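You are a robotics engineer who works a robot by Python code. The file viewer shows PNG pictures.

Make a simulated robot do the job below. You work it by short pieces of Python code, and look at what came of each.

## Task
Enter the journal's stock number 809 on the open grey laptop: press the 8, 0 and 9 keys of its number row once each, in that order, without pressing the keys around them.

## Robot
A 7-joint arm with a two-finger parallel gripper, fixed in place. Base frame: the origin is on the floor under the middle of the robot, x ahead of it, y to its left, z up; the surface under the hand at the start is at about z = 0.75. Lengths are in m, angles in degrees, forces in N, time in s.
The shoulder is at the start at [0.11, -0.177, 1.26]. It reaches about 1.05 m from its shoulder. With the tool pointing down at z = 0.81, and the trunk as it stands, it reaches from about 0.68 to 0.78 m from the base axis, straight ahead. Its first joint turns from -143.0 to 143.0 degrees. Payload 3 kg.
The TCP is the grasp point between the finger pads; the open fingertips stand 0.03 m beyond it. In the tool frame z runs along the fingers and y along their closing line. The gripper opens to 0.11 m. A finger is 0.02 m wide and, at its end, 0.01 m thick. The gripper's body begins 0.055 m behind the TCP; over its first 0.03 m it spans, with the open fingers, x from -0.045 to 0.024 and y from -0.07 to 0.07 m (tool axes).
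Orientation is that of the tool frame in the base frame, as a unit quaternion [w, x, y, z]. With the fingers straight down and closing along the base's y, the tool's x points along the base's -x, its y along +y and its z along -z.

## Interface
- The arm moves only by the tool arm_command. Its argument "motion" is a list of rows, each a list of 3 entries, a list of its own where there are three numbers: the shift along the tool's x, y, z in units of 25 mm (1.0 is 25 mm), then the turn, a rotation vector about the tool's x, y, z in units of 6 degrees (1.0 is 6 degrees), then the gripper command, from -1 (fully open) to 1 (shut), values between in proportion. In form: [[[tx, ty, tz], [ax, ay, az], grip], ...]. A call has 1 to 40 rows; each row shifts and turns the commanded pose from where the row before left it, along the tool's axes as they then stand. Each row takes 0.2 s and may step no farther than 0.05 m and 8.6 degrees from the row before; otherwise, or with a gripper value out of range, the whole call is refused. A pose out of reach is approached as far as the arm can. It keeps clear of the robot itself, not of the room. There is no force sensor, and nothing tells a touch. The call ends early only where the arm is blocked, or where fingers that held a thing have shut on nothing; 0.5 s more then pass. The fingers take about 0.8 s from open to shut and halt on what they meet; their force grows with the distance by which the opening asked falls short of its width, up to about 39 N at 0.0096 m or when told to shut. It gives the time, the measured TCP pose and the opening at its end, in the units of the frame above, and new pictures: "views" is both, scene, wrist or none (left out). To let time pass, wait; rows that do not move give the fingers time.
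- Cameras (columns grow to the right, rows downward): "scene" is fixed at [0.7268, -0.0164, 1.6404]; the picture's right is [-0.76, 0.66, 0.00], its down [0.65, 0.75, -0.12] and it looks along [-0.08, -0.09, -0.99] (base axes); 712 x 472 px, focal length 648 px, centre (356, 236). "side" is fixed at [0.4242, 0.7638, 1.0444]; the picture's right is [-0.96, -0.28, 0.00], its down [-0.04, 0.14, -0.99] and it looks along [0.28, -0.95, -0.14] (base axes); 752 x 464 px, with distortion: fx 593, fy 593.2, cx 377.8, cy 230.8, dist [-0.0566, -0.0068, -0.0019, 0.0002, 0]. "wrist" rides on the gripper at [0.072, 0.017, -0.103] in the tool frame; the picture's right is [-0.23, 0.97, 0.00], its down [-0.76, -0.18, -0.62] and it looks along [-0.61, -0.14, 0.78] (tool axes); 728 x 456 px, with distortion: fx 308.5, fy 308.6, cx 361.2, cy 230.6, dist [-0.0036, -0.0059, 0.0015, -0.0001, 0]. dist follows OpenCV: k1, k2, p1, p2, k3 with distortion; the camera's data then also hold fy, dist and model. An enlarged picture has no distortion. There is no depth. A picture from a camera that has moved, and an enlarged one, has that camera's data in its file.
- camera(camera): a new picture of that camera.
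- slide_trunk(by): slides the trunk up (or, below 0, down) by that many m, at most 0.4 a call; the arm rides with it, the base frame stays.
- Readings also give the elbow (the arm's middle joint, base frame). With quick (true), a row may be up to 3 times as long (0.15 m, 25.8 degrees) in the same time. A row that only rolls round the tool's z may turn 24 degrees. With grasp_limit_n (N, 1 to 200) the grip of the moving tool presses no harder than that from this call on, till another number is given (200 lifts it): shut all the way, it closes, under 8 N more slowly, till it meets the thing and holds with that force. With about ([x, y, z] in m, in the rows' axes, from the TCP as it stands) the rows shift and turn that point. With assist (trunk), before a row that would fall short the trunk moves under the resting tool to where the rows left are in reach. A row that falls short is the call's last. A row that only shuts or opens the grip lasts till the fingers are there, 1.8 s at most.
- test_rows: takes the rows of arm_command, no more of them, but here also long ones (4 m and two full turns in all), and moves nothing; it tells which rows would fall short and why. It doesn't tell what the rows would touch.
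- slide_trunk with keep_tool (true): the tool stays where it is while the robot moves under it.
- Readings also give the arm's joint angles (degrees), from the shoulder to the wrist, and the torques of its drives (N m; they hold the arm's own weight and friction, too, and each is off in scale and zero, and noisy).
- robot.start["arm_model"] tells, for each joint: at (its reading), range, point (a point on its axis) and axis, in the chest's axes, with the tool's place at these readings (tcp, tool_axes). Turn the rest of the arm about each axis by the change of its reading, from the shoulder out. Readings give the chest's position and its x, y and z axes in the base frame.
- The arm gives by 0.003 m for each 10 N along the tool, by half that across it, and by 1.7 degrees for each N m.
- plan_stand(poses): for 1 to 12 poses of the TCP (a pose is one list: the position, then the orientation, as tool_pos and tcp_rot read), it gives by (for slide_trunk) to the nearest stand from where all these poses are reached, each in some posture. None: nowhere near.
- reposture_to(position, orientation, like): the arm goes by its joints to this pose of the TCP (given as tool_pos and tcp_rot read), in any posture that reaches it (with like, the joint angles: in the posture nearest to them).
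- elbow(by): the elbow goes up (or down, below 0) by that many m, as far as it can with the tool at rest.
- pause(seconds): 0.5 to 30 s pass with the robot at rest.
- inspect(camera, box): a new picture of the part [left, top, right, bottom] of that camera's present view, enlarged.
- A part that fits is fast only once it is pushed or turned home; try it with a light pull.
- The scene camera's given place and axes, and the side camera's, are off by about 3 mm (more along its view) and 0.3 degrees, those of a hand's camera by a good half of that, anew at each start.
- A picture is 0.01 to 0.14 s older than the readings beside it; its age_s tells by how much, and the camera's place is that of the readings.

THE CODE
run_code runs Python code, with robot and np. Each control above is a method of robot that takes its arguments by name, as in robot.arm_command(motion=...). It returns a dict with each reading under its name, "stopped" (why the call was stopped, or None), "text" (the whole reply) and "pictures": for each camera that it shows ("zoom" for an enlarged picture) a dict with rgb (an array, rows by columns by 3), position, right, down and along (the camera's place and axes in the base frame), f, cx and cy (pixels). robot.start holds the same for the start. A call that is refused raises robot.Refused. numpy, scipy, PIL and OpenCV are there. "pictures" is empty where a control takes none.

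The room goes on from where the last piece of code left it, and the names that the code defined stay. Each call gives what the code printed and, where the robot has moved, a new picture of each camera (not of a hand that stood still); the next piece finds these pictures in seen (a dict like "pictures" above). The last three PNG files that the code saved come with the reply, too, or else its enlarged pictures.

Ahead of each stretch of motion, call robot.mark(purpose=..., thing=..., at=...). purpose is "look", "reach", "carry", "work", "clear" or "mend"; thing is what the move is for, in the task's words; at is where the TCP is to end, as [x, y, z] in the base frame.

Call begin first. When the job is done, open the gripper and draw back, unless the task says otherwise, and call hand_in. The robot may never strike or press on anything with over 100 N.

Request:
begin()

```text
The code runs in /workdir/runs/start0.
time_s: 0.0
tool_pos: [0.5387, 0.299, 0.9451]
tcp_rot: [0.0, 0.0, 1.0, 0.0]
opening: 0.11
joint angles: [-87.9, 31.7, 26.5, 5.7, -4.4, -38.6, 33.1]
joint torques: [0.65, 10.52, -0.08, 7.21, -0.05, 0.05, 0.17]
elbow: [0.3575, 0.1817, 1.1523]
trunk travel left (down, up): [-0.567, 0.323]
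chest position: [0.0018, 0.0003, 1.1743]
chest axes: [[1.0, -0.0002, -0.0013], [0.0002, 1.0, -0.0005], [0.0013, 0.0005, 1.0]]
at 0 s; pictures: scene, wrist, side
```

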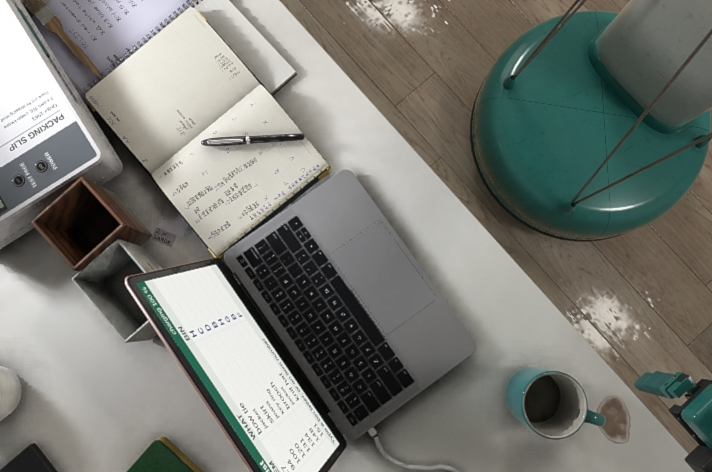

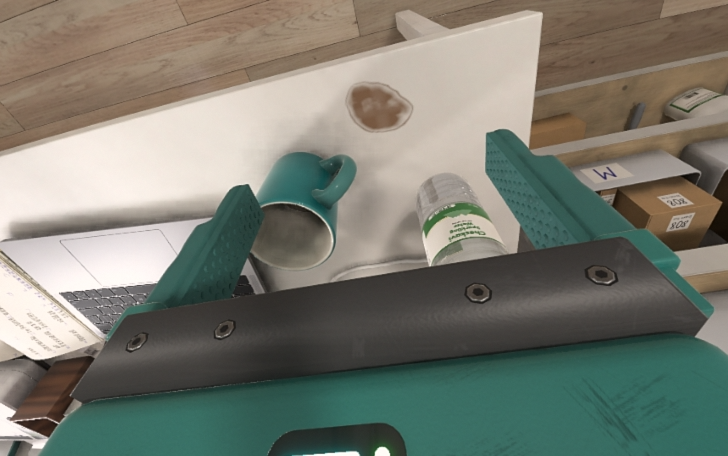

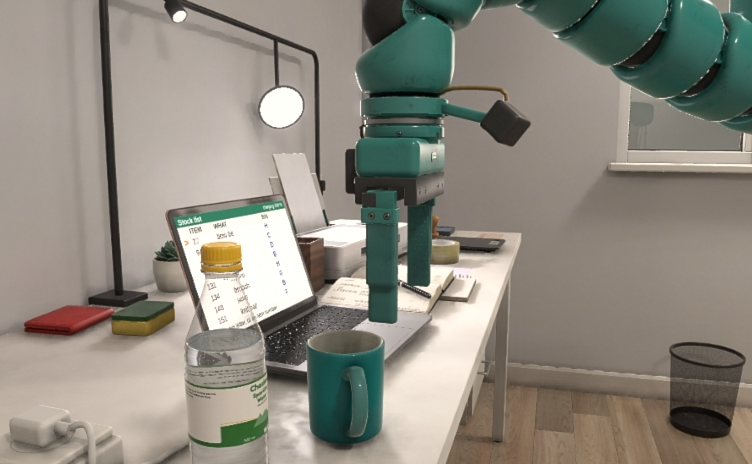

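```python
from PIL import Image
print(robot.start.keys())
print(robot.start['arm_model'])
for k,p in robot.start['pictures'].items():
    print(k,{a:(b if a!='rgb' else b.shape) for a,b in p.items()})
z1=robot.inspect(camera='scene',box=[215,190,445,440])
print(z1['text'])
p=z1['pictures']['zoom']; print({a:(b if a!='rgb' else b.shape) for a,b in p.items()})
z2=robot.inspect(camera='side',box=[150,180,450,390])
z3=robot.inspect(camera='scene',box=[225,215,335,325])
```

```text
dict_keys(['stopped', 'text', 'time_s', 'tool_pos', 'tcp_rot', 'opening', 'joint angles', 'joint torques', 'elbow', 'trunk travel left (down, up)', 'chest position', 'chest axes', 'pictures', 'arm_model'])
{'at': [-87.93, 31.66, 26.46, 5.72, -4.44, -38.59, 33.14], 'range': [[-141.0, 141.0], [-24.0, 37.0], [-36.0, 36.0], [-17.0, 37.0], [-164.0, 164.0], [-39.0, 39.0], [-172.0, 172.0]], 'point': [[0.1083, -0.1778, 0.0852], [0.1119, -0.0854, -0.0845], [0.1453, 0.0365, -0.0737], [0.3549, 0.1794, -0.0215], [0.404, 0.2115, 0.0069], [0.5358, 0.2976, -0.0325], [0.5359, 0.2976, -0.0925]], 'axis': [[0.0013, 0.0005, -1.0], [2.998, -0.1086, 0.004], [0.0089, 0.1741, -1.9924], [2.295, -3.2646, -0.2749], [0.7529, 0.4926, 0.4364], [1.6413, -2.5112, 0.0026], [0.0019, 0.0002, -1.0]], 'slides': [False, False, False, False, False, False, False], 'tcp': [0.5362, 0.2977, -0.2275], 'tool_axes': [[-1.0, -0.0004, -0.0019], [-0.0004, 1.0, 0.0002], [0.0019, 0.0002, -1.0]]}
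scene {'position': array([ 0.7268, -0.0164,  1.6404]), 'right': array([-0.7553,  0.6553,  0.    ]), 'down': array([ 0.6505,  0.7497, -0.1218]), 'along': array([-0.0798, -0.092 , -0.9926]), 'f': 648.4, 'cx': 356.0, 'cy': 236.0, 'age_s': 0.022, 'rgb': (472, 712, 3)}
wrist {'position': array([0.4667, 0.3155, 1.0495]), 'right': array([ 2.263e-01,  9.741e-01, -7.000e-04]), 'down': array([ 0.7618, -0.1766,  0.6233]), 'along': array([ 0.607 , -0.1415, -0.782 ]), 'f': 308.5, 'cx': 361.2, 'cy': 230.6, 'fy': 308.6, 'dist': array([-0.0036, -0.0059,  0.0015, -0.0001,  0.    ]), 'model': 'radial', 'age_s': 0.037, 'rgb': (456, 728, 3)}
side {'position': array([0.4242, 0.7638, 1.0444]), 'right': array([-0.96  , -0.2798,  0.    ]), 'down': array([-0.0396,  0.1359, -0.9899]), 'along': array([ 0.277 , -0.9504, -0.1416]), 'f': 593.0, 'cx': 377.8, 'cy': 230.8, 'fy': 593.2, 'dist': array([-0.0566, -0.0068, -0.0019,  0.0002,  0.    ]), 'model': 'radial', 'age_s': 0.034, 'rgb': (464, 752, 3)}
1.89 times; it has an f, cx and cy of its own
{'position': array([ 0.7268, -0.0164,  1.6404]), 'right': array([-0.7553,  0.6553,  0.    ]), 'down': array([ 0.6505,  0.7497, -0.1218]), 'along': array([-0.0798, -0.092 , -0.9926]), 'f': 1224.2, 'cx': 405.1, 'cy': 86.8, 'age_s': 0.022, 'rgb': (472, 712, 3)}
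at 0 s; pictures: 002_zoom.png, 003_zoom.png, 004_zoom.png
```

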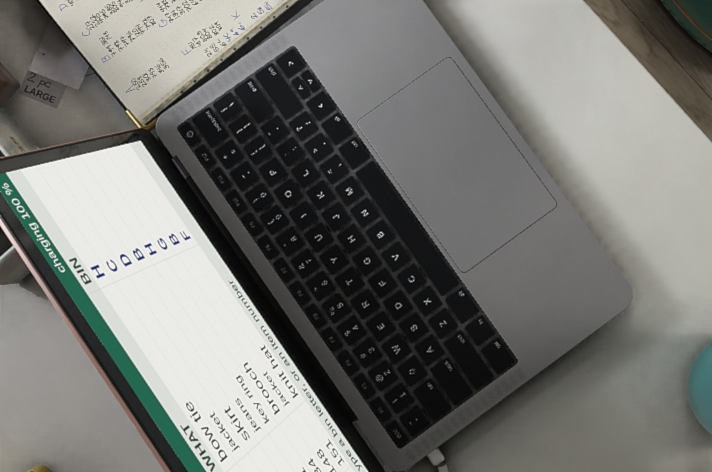

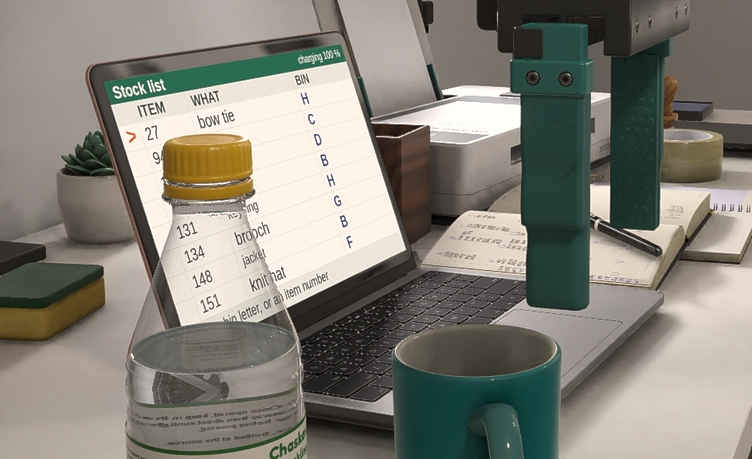

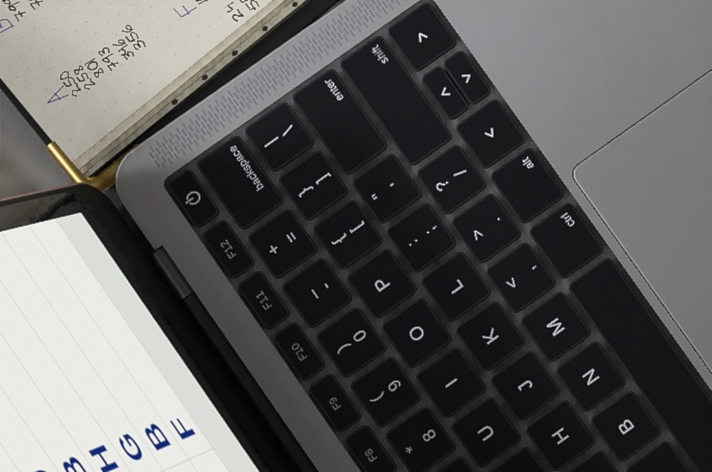

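```python
Z={}
def zoom(name,cam,box):
    r=robot.inspect(camera=cam,box=box); p=r['pictures']['zoom']; Z[name]=p
    Image.fromarray(p['rgb']).save(name+'.png')
    print(name,p['rgb'].shape,p['f'],p['cx'],p['cy'])
    return p
Z['z1']=z1['pictures']['zoom'];Z['z2']=z2['pictures']['zoom'];Z['z3']=z3['pictures']['zoom']
zoom('sk','scene',[228,270,328,340])
zoom('dk','side',[255,290,385,370])
zoom('dk2','side',[345,280,455,350])
```

```text
sk (472, 712, 3) 4372.1 881.9 -229.3
dk (459, 752, 3) 3364.4 706.3 -336.4
dk2 (459, 752, 3) 3861.8 230.8 -320.5
at 0 s; pictures: sk.png, dk.png, dk2.png
```

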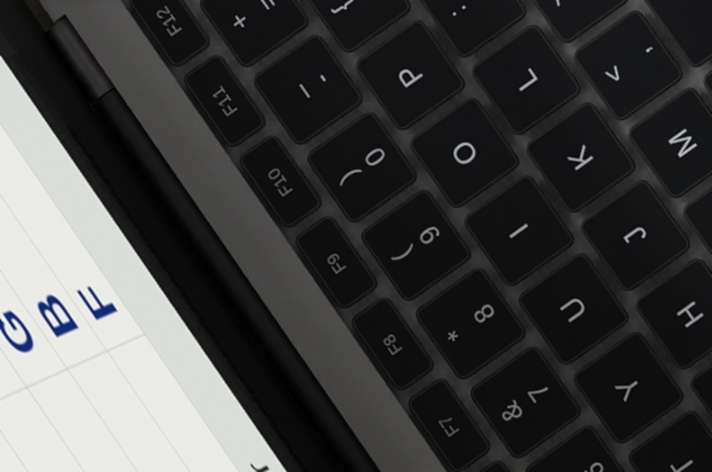

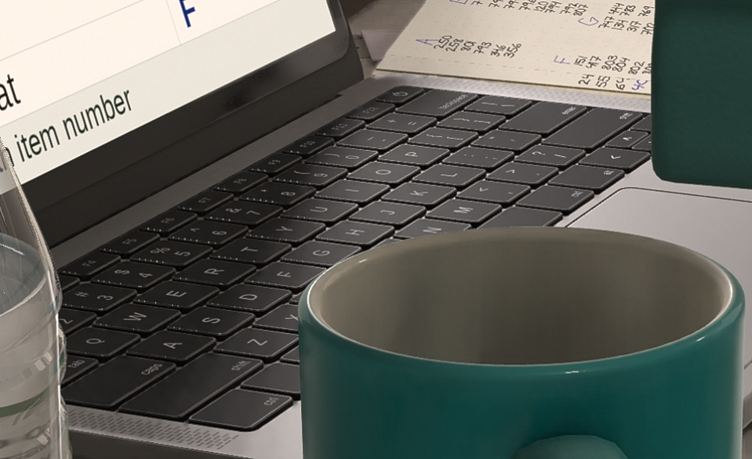

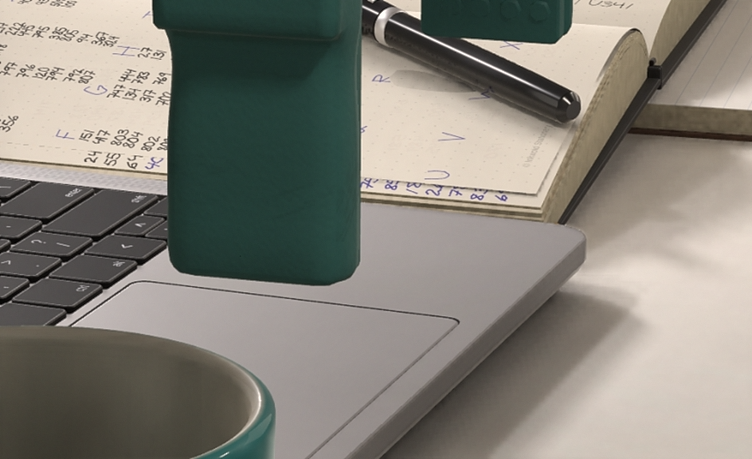

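```python
import cv2
from scipy.spatial.transform import Rotation as Rot
def ray(p,u,v):
    if 'dist' in p:
        K=np.array([[p['f'],0,p['cx']],[0,p.get('fy',p['f']),p['cy']],[0,0,1]])
        x,y=cv2.undistortPoints(np.array([[[u,v]]],float),K,np.array(p['dist'],float))[0,0]
    else:
        x=(u-p['cx'])/p['f'];y=(v-p['cy'])/p['f']
    d=x*np.array(p['right'])+y*np.array(p['down'])+np.array(p['along'])
    return np.array(p['position']),d/np.linalg.norm(d)
def proj(p,X):
    X=np.array(X,float)-p['position']
    c=np.array([X@p['right'],X@p['down'],X@p['along']]).T
    c=np.atleast_2d(c)
    K=np.array([[p['f'],0,p['cx']],[0,p.get('fy',p['f']),p['cy']],[0,0,1]])
    o,_=cv2.projectPoints(c,np.zeros(3),np.zeros(3),K,np.array(p.get('dist',np.zeros(5)),float))
    return o.reshape(-1,2).squeeze()
def tri(*rays):
    A=np.zeros((3,3));b=np.zeros(3)
    for o,d in rays:
        M=np.eye(3)-np.outer(d,d);A+=M;b+=M@o
    X=np.linalg.solve(A,b)
    return X,[np.linalg.norm(np.cross(X-o,d)) for o,d in rays]
def onz(p,u,v,z):
    o,d=ray(p,u,v);return o+d*(z-o[2])/d[2]
np.set_printoptions(precision=4,suppress=True)
m={'O':((464,153),(384,173)),'P':((411,77),(413,154)),'U':((572,310),(316,210)),'K':((580,157),(421,195)),'L':((528,80),(451,174)),'J':((635,235),(388,213)),'H':((690,314),(354,232)),'M':((682,143),(464,212)),'Y':((626,390),(284,229))}
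for k,(a,b) in m.items():
    print(k,*tri(ray(Z['sk'],*a),ray(Z['dk'],*b)))
for k,(a,b) in {'A':((430,351),(171,346)),'Z':((443,325),(257,342)),'W':((396,350),(137,318)),'pwr':((190,134),(400,95))}.items():
    print(k,*tri(ray(Z['z1'],*a),ray(Z['dk'],*b)))
for k,(a,b) in {'tp':((358,121),(131,281)),'tp2':((450,57),(461,320))}.items():
    print(k,*tri(ray(Z['z1'],*a),ray(Z['dk2'],*b)))
zoom('scr','scene',[110,240,260,340])
zoom('dscr','side',[160,185,320,290])
zoom('scr2','scene',[200,360,370,472])
```

```text
O [ 0.7694 -0.094   0.7675] [np.float64(0.00033238179755122507), np.float64(0.00033238179755120745)]
P [ 0.7676 -0.1124  0.7679] [np.float64(0.00024751342962412906), np.float64(0.0002475134296237985)]
U [ 0.7737 -0.0562  0.7677] [np.float64(0.00011449173200114484), np.float64(0.00011449173200094143)]
K [ 0.7523 -0.0784  0.7671] [np.float64(0.00046514760080972056), np.float64(0.0004651476008095831)]
L [ 0.7503 -0.0967  0.768 ] [np.float64(0.0003889450347504913), np.float64(0.00038894503475051434)]
J [ 0.7543 -0.0594  0.7676] [np.float64(0.00022535844177778495), np.float64(0.00022535844177770678)]
H [ 0.7563 -0.0403  0.7679] [np.float64(8.960574459456113e-05), np.float64(8.960574459472299e-05)]
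M [ 0.7353 -0.0671  0.7672] [np.float64(0.0003022619490096687), np.float64(0.00030226194900974)]
Y [ 0.7754 -0.0374  0.7679] [np.float64(0.000287424593487789), np.float64(0.0002874245934879637)]
A [0.7652 0.0546 0.7679] [np.float64(0.00040651649883627014), np.float64(0.00040651649883622265)]
Z [0.7463 0.047  0.7682] [np.float64(0.0005876211089580597), np.float64(0.0005876211089580137)]
W [0.7823 0.0384 0.7678] [np.float64(0.0007718484168794338), np.float64(0.0007718484168792024)]
pwr [ 0.795  -0.1725  0.7674] [np.float64(8.267896519269363e-05), np.float64(8.267896519252186e-05)]
tp [ 0.6997 -0.1003  0.7674] [np.float64(0.0015102081307161856), np.float64(0.0015102081307160062)]
tp2 [ 0.6177 -0.0925  0.7671] [np.float64(0.0002342984784797128), np.float64(0.00023429847847963067)]
scr (472, 712, 3) 3060.5 1163.1 -18.9
dscr (459, 752, 3) 2570.4 977.6 199.2
scr2 (472, 712, 3) 2715.7 653.4 -516.4
at 0 s; pictures: scr.png, dscr.png, scr2.png
```

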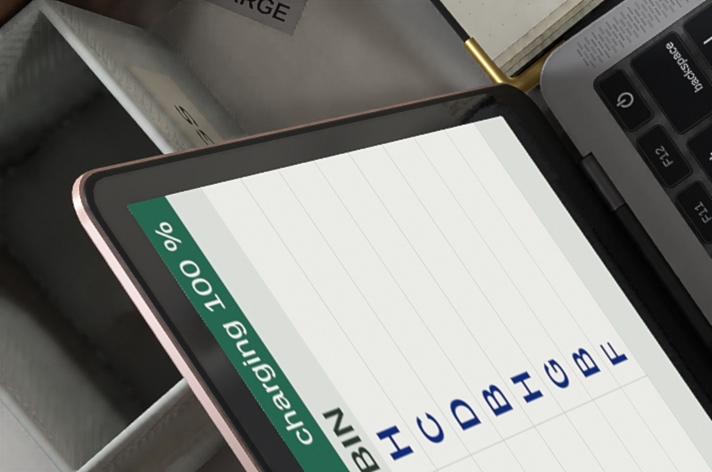

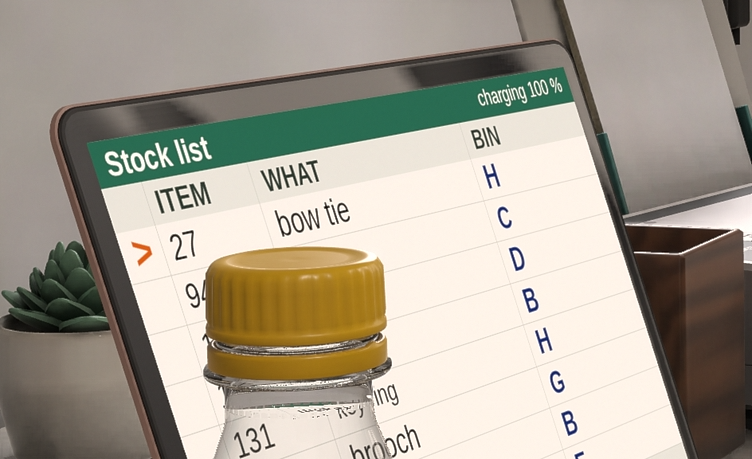

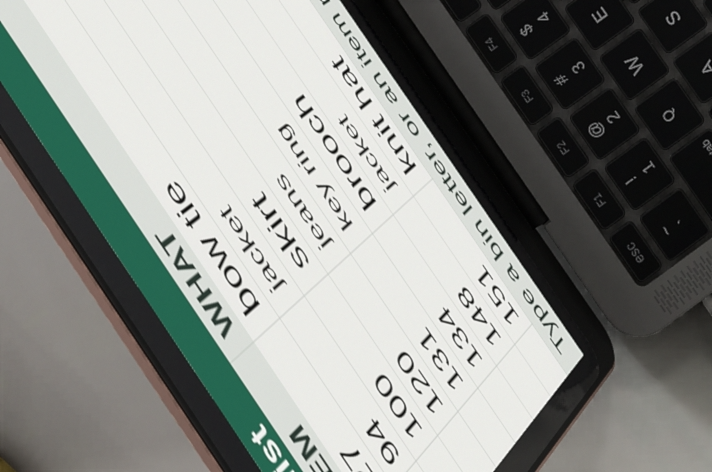

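```python
for k,(a,b) in {'tr':((128,205),(564,67)),'H':((396,443),(491,177)),'B':((586,362),(570,423))}.items():
    print(k,*tri(ray(Z['scr'],*a),ray(Z['dscr'],*b)))
print('br',tri(ray(Z['scr'],502,116),ray(Z['dk'],335,31)))
keys={'8':(469,323),'9':(416,245),'0':(362,167),'7':(524,402),'-':(309,89),'F9':(336,262),'F8':(391,343),'F10':(280,181),'I':(519,231),'O':(465,152)}
KP={k:onz(Z['sk'],*v,0.7677) for k,v in keys.items()}
for k in KP: print(k,KP[k])
for c in [(307,157),(372,110),(419,177),(353,224)]: print(onz(Z['sk'],*c,0.7677))
zoom('f1','side',[345,190,455,330])
zoom('f2','wrist',[470,110,620,260])
zoom('f3','scene',[620,360,712,440])
```

```text
tr [ 0.8804 -0.1952  0.9491] [np.float64(0.0005010213661709315), np.float64(0.0005010213661709879)]
H [ 0.8758 -0.1194  0.9136] [np.float64(0.00033681966243792323), np.float64(0.0003368196624379221)]
B [ 0.8434 -0.116   0.8203] [np.float64(0.00025724352957497745), np.float64(0.0002572435295749616)]
br (array([ 0.8231, -0.189 ,  0.7814]), [np.float64(0.00012460761817356043), np.float64(0.00012460761817365795)])
8 [ 0.7906 -0.0676  0.7677]
9 [ 0.7886 -0.0862  0.7677]
0 [ 0.7868 -0.1051  0.7677]
7 [ 0.7924 -0.0487  0.7677]
- [ 0.7848 -0.1238  0.7677]
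F9 [ 0.8028 -0.0941  0.7677]
F8 [ 0.8048 -0.0748  0.7677]
F10 [ 0.8009 -0.1136  0.7677]
I [ 0.7714 -0.075   0.7677]
O [ 0.7694 -0.0939  0.7677]
[ 0.7938 -0.1138  0.7677]
[ 0.778  -0.1124  0.7677]
[ 0.7795 -0.0961  0.7677]
[ 0.7954 -0.0976  0.7677]
f1 (459, 752, 3) 1939.1 303.1 133.4
f2 (453, 728, 3) 923.9 -190.0 365.3
f3 (472, 712, 3) 3825.6 -1388.4 -731.6
at 0 s; pictures: f1.png, f2.png, f3.png
```

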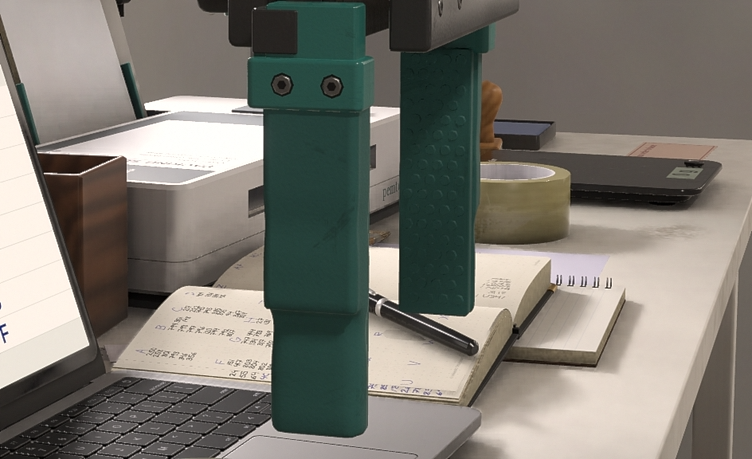

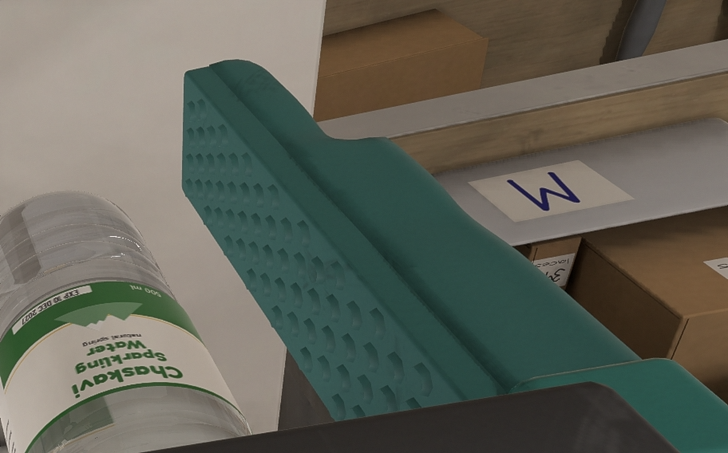

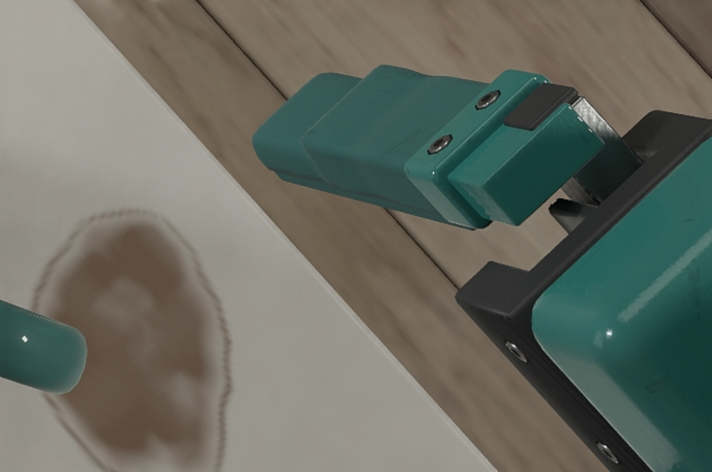

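```python
S=robot.start['pictures']
print('mug rim',tri(ray(S['scene'],554,404),ray(S['side'],345,342)))
print('bottle label',tri(ray(S['wrist'],460,235),ray(S['side'],228,415)))
def q2R(q): return Rot.from_quat([q[1],q[2],q[3],q[0]])
def R2q(R):
    q=R.as_quat(); return [q[3],q[0],q[1],q[2]]
R0=q2R(robot.start['tcp_rot']);P0=np.array(robot.start['tool_pos'])
u=KP['7']-KP['-'];u/=np.linalg.norm(u); v=np.array([u[1],-u[0],0]); print(u,v)
def orient(dx,dy,yaw):
    d=np.array([dx,dy,np.sqrt(1-dx*dx-dy*dy)])   # down in the tool frame
    ax=np.cross(d,[0,0,1]);ang=np.arcsin(np.linalg.norm(ax));ax/=np.linalg.norm(ax)
    return Rot.from_euler('z',yaw,degrees=True)*R0*Rot.from_rotvec(ax*ang)
def rows_from(poses,P,R):
    rows=[]
    for p,r,g in poses:
        rows.append([list(map(float,R.inv().apply(p-P)/0.025)),list(map(float,(R.inv()*r).as_rotvec(degrees=True)/6)),float(g)])
        P,R=p,r
    return rows
def ease(t): return t*t*(3-2*t)
corner=np.array([0.009,0.009,0.0295])
def approach(R1,P1,n=14):
    out=[];rv=(R0.inv()*R1).as_rotvec()
    C=np.array([P1[0]-0.04,P1[1]+0.03,P0[2]-0.01])
    for i in range(1,n+1):
        s=ease(i/n)
        p=(1-s)**2*P0+2*s*(1-s)*C+s*s*P1
        out.append((p,R0*Rot.from_rotvec(rv*ease(min(1,i/(n-3)))),min(1,-1+2*i/6)))
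    return out
for dx,dy,yaw in [(0.40,0.36,-5.7),(0.40,0.36,10),(0.40,-0.36,-5.7)]:
    R1=orient(dx,dy,yaw)
    P1=KP['8']+[0,0,0.02]-R1.apply(corner*[1,np.sign(dy),1])
    print(R1.as_matrix(),P1)
    ps=approach(R1,P1)
    ps+= [(P1+[0,0,-0.025],R1,1),(P1+KP['0']-KP['8']+[0,0,-0.025],R1,1)]
    print(robot.test_rows(motion=rows_from(ps,P0,R0))['text'])
```

```text
mug rim (array([0.6175, 0.2178, 0.8477]), [np.float64(0.00053203690225584), np.float64(0.0005320369022560459)])
bottle label (array([0.6668, 0.3641, 0.8272]), [np.float64(0.0013062706950139429), np.float64(0.00130627069501388)])
[0.1012 0.9949 0.    ] [ 0.9949 -0.1012  0.    ]
[[-0.9164  0.1701  0.3623]
 [ 0.0129  0.9173 -0.3979]
 [-0.4    -0.36   -0.8429]] [ 0.7866 -0.0643  0.8194]
every row is in reach
[[-0.8857 -0.0845  0.4564]
 [-0.2355  0.9291 -0.2851]
 [-0.4    -0.36   -0.8429]] [ 0.7859 -0.0655  0.8194]
every row is in reach
[[-0.9009  0.0146  0.4338]
 [ 0.1685  0.9328  0.3185]
 [-0.4     0.36   -0.8429]] [ 0.7861 -0.0702  0.8194]
would fall short: row 4, 5, 6, 7, 8, 9, 10, 11, 12, 13, 14, 15, 16 (row 4: joint 3, 6 at its end (1 is at the shoulder); short by 0.051 m and 4.0 degrees; another posture of the arm reaches the last pose; with assist the robot looks for a place from which the rows are in reach)
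at 0 s; pictures: scene, wrist, side
```

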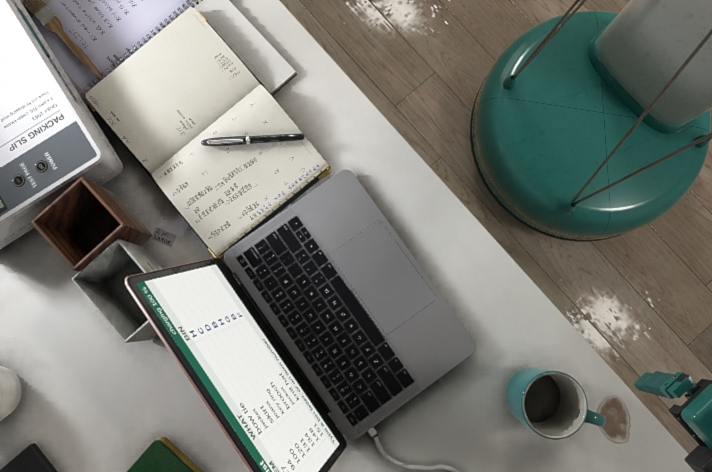

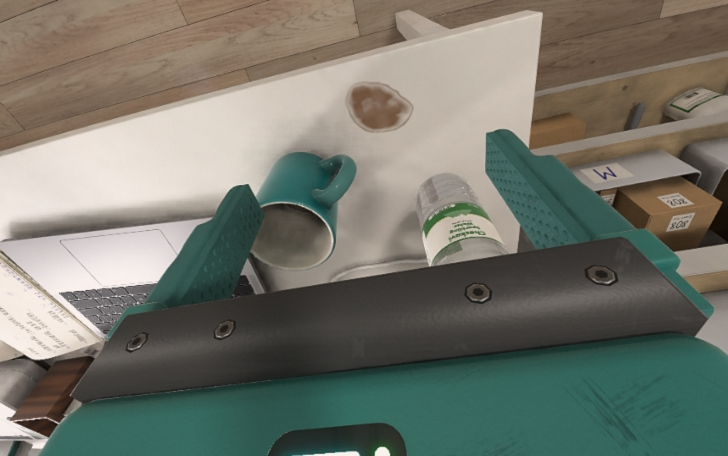

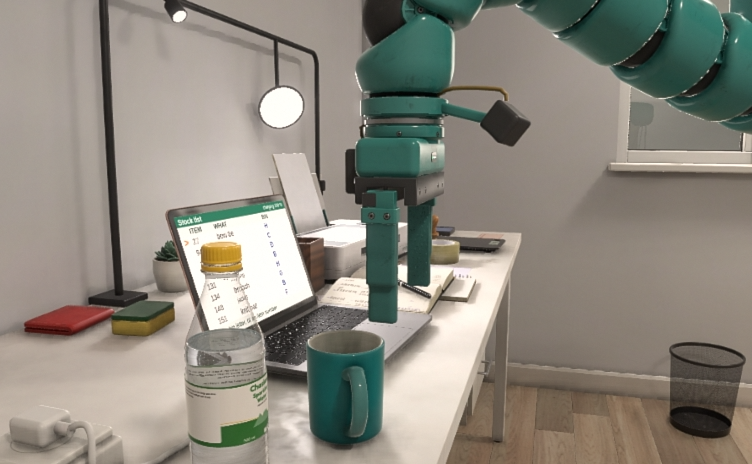

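```python
tiles=[]
for x0,y0 in [(230,205),(230,265),(290,265),(260,325),(320,325),(310,375)]:
    tiles.append(robot.inspect(camera='scene',box=[x0,y0,x0+116,y0+77])['pictures']['zoom'])
ZK=0.7677; O8=KP['8'].copy(); sc=5000.
W,H=1500,700
def ortho_pts(px,py,z=ZK):
    px=np.asarray(px,float);py=np.asarray(py,float)
    X=O8+(-(px-880)/sc)[...,None]*u+(-(py-200)/sc)[...,None]*v
    X[...,2]=z; return X
gx,gy=np.meshgrid(np.arange(W),np.arange(H))
def ortho(p,z=ZK):
    X=ortho_pts(gx,gy,z)-p['position']
    a=X@p['along']; mx=(X@p['right'])/a*p['f']+p['cx']; my=(X@p['down'])/a*p['f']+p['cy']
    h,w=p['rgb'].shape[:2]
    im=cv2.remap(p['rgb'],mx.astype('f4'),my.astype('f4'),cv2.INTER_CUBIC)
    return im,(mx>2)&(mx<w-3)&(my>2)&(my<h-3)&(a>0)
acc=np.zeros((H,W,3));cnt=np.zeros((H,W,1))
for t in tiles:
    im,mk=ortho(t);acc+=im*mk[...,None];cnt+=mk[...,None]
REF=(acc/np.maximum(cnt,1)).astype('u1')
im=np.clip(REF*1.8,0,255).astype('u1')
for k in '890':
    d=KP[k]-O8; cv2.drawMarker(im,(int(880-d@u*sc),int(200-d@v*sc)),(255,0,0),0,14,1)
Image.fromarray(im).save('ortho.png')
def drawfing(p,P,R,op):
    im=p['rgb'].copy()
    for s in (1,-1):
        c=[[x,s*(op/2+y),0.03] for x,y in [(-.01,0),(.01,0),(.01,.01),(-.01,.01)]]
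        a=proj(p,P+R.apply(c)); b=proj(p,P+R.apply(np.array(c)-[0,0,0.025]))
        for i in range(4):
            cv2.line(im,tuple(np.round(a[i]).astype(int)),tuple(np.round(a[(i+1)%4]).astype(int)),(255,0,0),1)
            cv2.line(im,tuple(np.round(a[i]).astype(int)),tuple(np.round(b[i]).astype(int)),(255,255,0),1)
    return im
for n,c,b in [('wR','wrist',[470,115,560,185]),('wL','wrist',[200,170,290,240]),('sF','side',[355,270,445,330])]:
    Z[n]=robot.inspect(camera=c,box=b)['pictures']['zoom']
Image.fromarray(np.hstack([drawfing(Z[n],P0,R0,0.11) for n in ('wL','wR')])).save('a.png')
Image.fromarray(np.hstack([drawfing(Z[n],P0,R0,0.11)[:459] for n in ('sF','f3')])).save('b.png')
for n in ('wR',): print({a:b for a,b in Z[n].items() if a!='rgb'})
```

```text
{'position': array([0.4667, 0.3155, 1.0495]), 'right': array([ 0.2263,  0.9741, -0.0007]), 'down': array([ 0.7618, -0.1766,  0.6233]), 'along': array([ 0.607 , -0.1415, -0.782 ]), 'f': 1978.6, 'cx': -626.5, 'cy': 746.7, 'age_s': 0.037}
at 0 s; pictures: ortho.png, a.png, b.png
```

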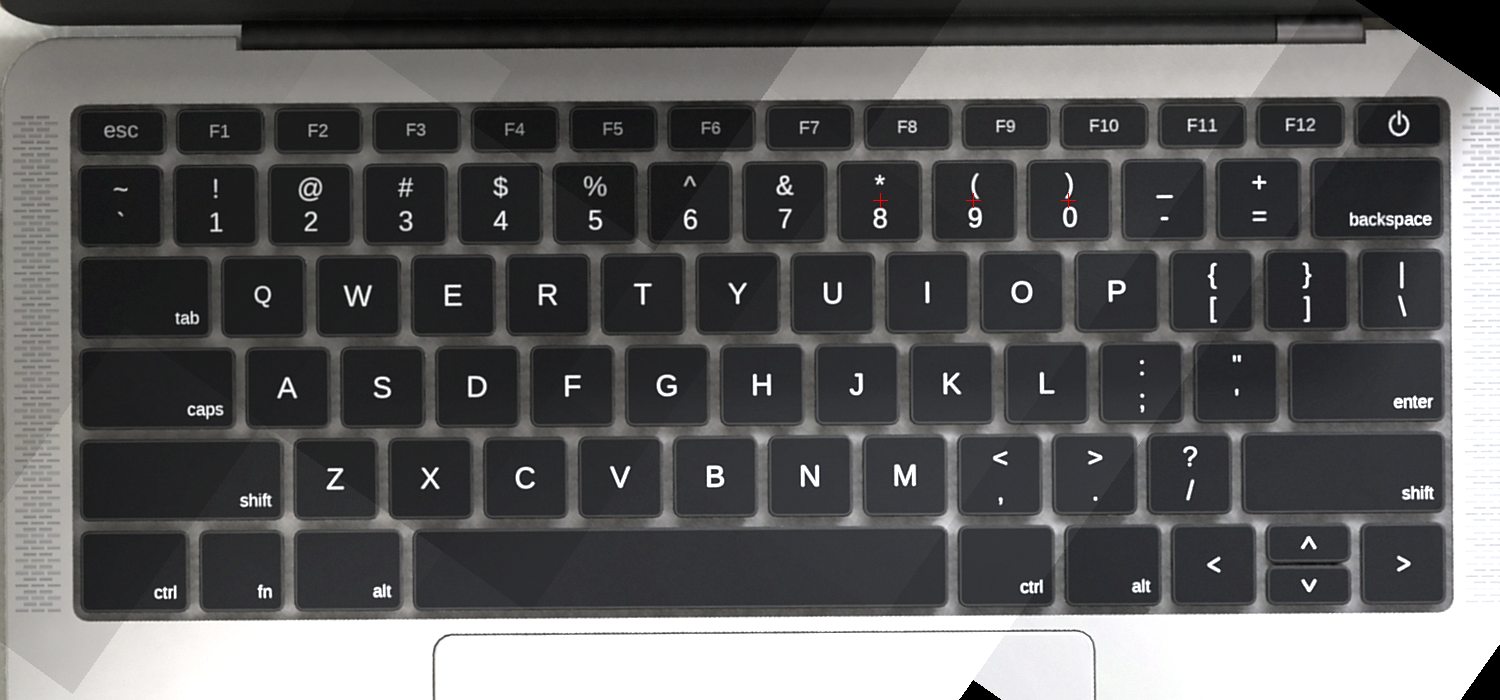

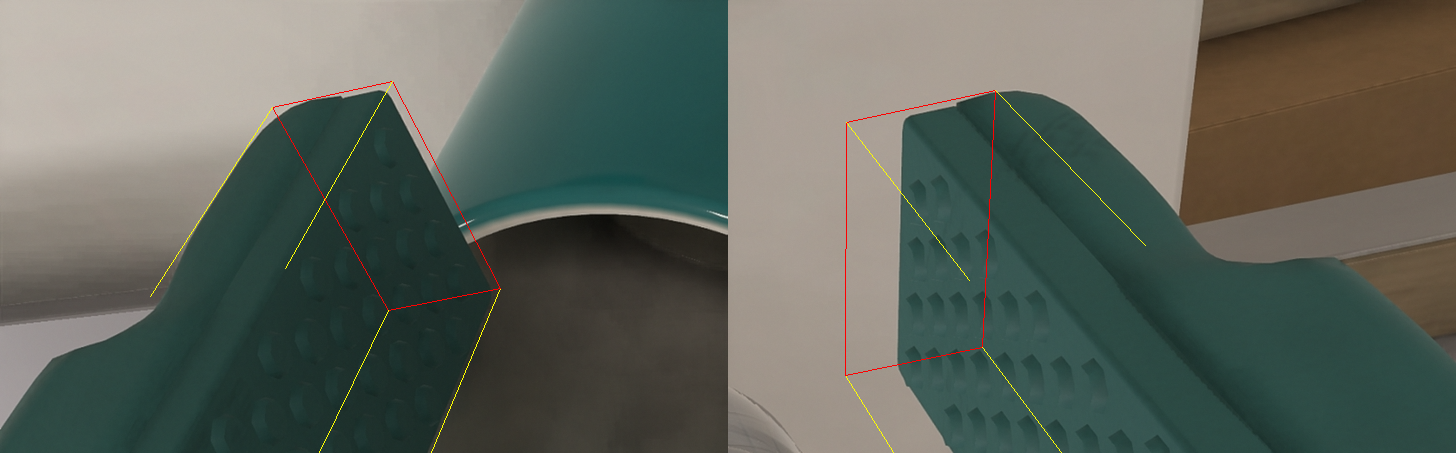

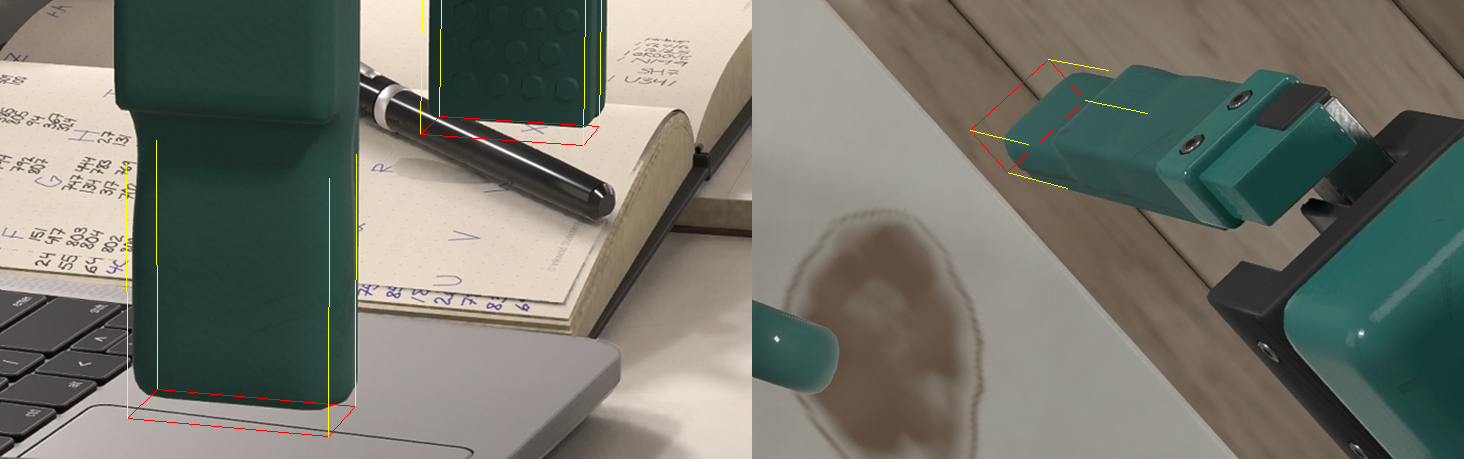

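```python
R1=orient(0.40,0.36,-5.7)
P1=KP['8']+[0,0,0.018]-R1.apply(corner)
ps=approach(R1,P1,n=20)
rows=rows_from(ps,P0,R0)
print([round(np.linalg.norm(r[0])*25,1) for r in rows])
for p,r,g in ps[::2]: print(p+r.apply(corner))
t=robot.test_rows(motion=rows)['text'];print(t)
if t.startswith('every row'):
    robot.mark(purpose='reach',thing='8 key of the laptop',at=[float(x) for x in P1])
    res=robot.arm_command(motion=rows)
    print(res['text']);Pc,Rc=P1.copy(),R1
    print(P1,R2q(R1))
```

```text
[np.float64(5.7), np.float64(16.1), np.float64(24.7), np.float64(31.6), np.float64(36.4), np.float64(39.4), np.float64(40.6), np.float64(40.3), np.float64(38.6), np.float64(35.9), np.float64(32.6), np.float64(28.8), np.float64(25.0), np.float64(21.2), np.float64(17.8), np.float64(14.6), np.float64(11.5), np.float64(8.5), np.float64(5.3), np.float64(1.9)]
[0.5328 0.3031 0.9154]
[0.5554 0.2677 0.9134]
[0.5933 0.2089 0.9085]
[0.6383 0.14   0.8994]
[0.6833 0.0729 0.8851]
[0.7226 0.0164 0.8659]
[ 0.753  -0.0248  0.8432]
[ 0.7735 -0.0504  0.8197]
[ 0.7851 -0.0629  0.7996]
[ 0.79   -0.0672  0.7874]
every row is in reach
time_s: 5.0
tool_pos: [0.7851, -0.0643, 0.8188]
tcp_rot: [0.198, 0.046, 0.959, -0.198]
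opening: 0.0001
joint angles: [-65.2, 26.1, 29.5, 2.4, -17.0, -25.0, 15.6]
joint torques: [1.03, 8.91, 2.59, 7.74, -0.77, 0.29, 0.18]
elbow: [0.477, 0.0179, 1.0384]
joints allow a turn about the tool's z of: [150.0, -210.0]
trunk travel left (down, up): [-0.567, 0.323]
chest position: [0.0028, -0.0, 1.1742]
chest axes: [[1.0, 0.0, -0.0019], [0.0, 1.0, 0.0004], [0.0019, -0.0004, 1.0]]
[ 0.7866 -0.0643  0.8174] [np.float64(0.19877164292137606), np.float64(0.04772801658950333), np.float64(0.9587221633750529), np.float64(-0.19764534868351305)]
at 5 s; pictures: scene, wrist, side
```

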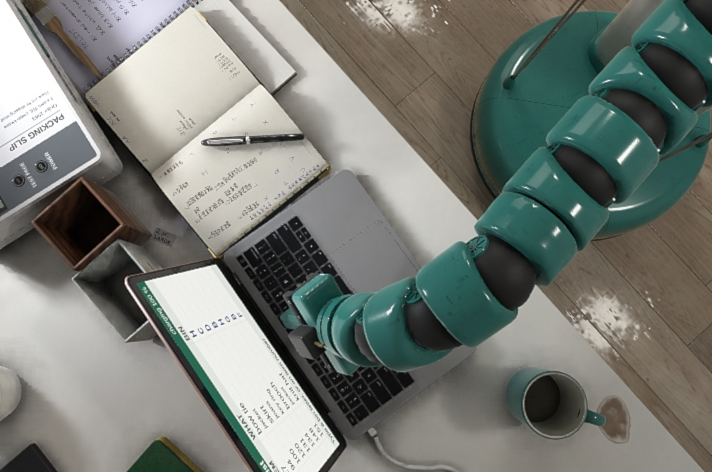

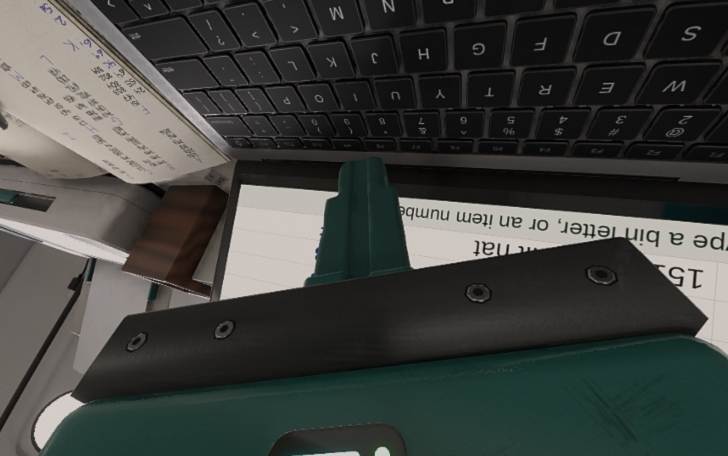

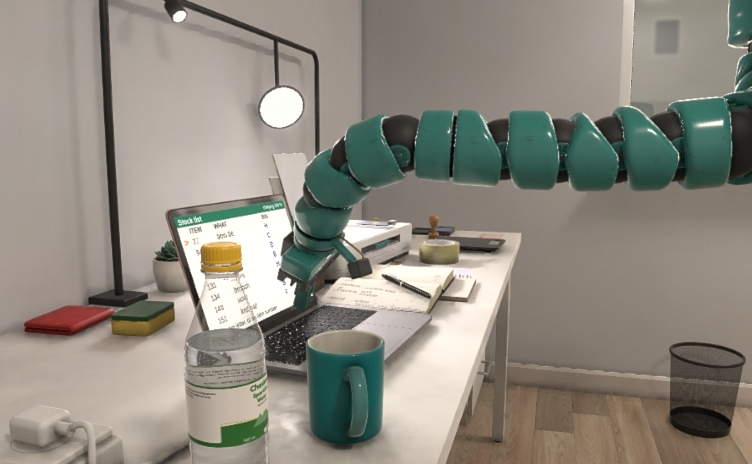

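```python
Pm=np.array(res['tool_pos']);Rm=q2R(res['tcp_rot'])
for n,c,b in [('w1','wrist',[315,105,435,180]),('w1b','wrist',[220,0,540,200]),('s1','side',[262,280,342,335])]:
    Z[n]=robot.inspect(camera=c,box=b)['pictures']['zoom']
def drawkeys(p,im,KP):
    for k in '890':
        cv2.drawMarker(im,tuple(np.round(proj(p,KP[k])).astype(int)),(0,255,255),0,10,1)
    return im
def br(im,g=0.7): return (255*(im/255.)**g).astype('u1')
Image.fromarray(cv2.resize(br(drawkeys(Z['w1'],drawfing(Z['w1'],Pm,Rm,0),KP)),None,fx=2,fy=2)).save('a.png')
Image.fromarray(cv2.resize(br(drawkeys(Z['s1'],drawfing(Z['s1'],Pm,Rm,0),KP)),None,fx=2,fy=2)).save('b.png')
o,mk=ortho(Z['w1b'])
g=lambda x:cv2.cvtColor(x,cv2.COLOR_RGB2GRAY)
Image.fromarray(br(np.dstack([g(o)*mk,g(REF),g(REF)]))).save('c.png')
```

```text
at 5 s; pictures: a.png, b.png, c.png
```

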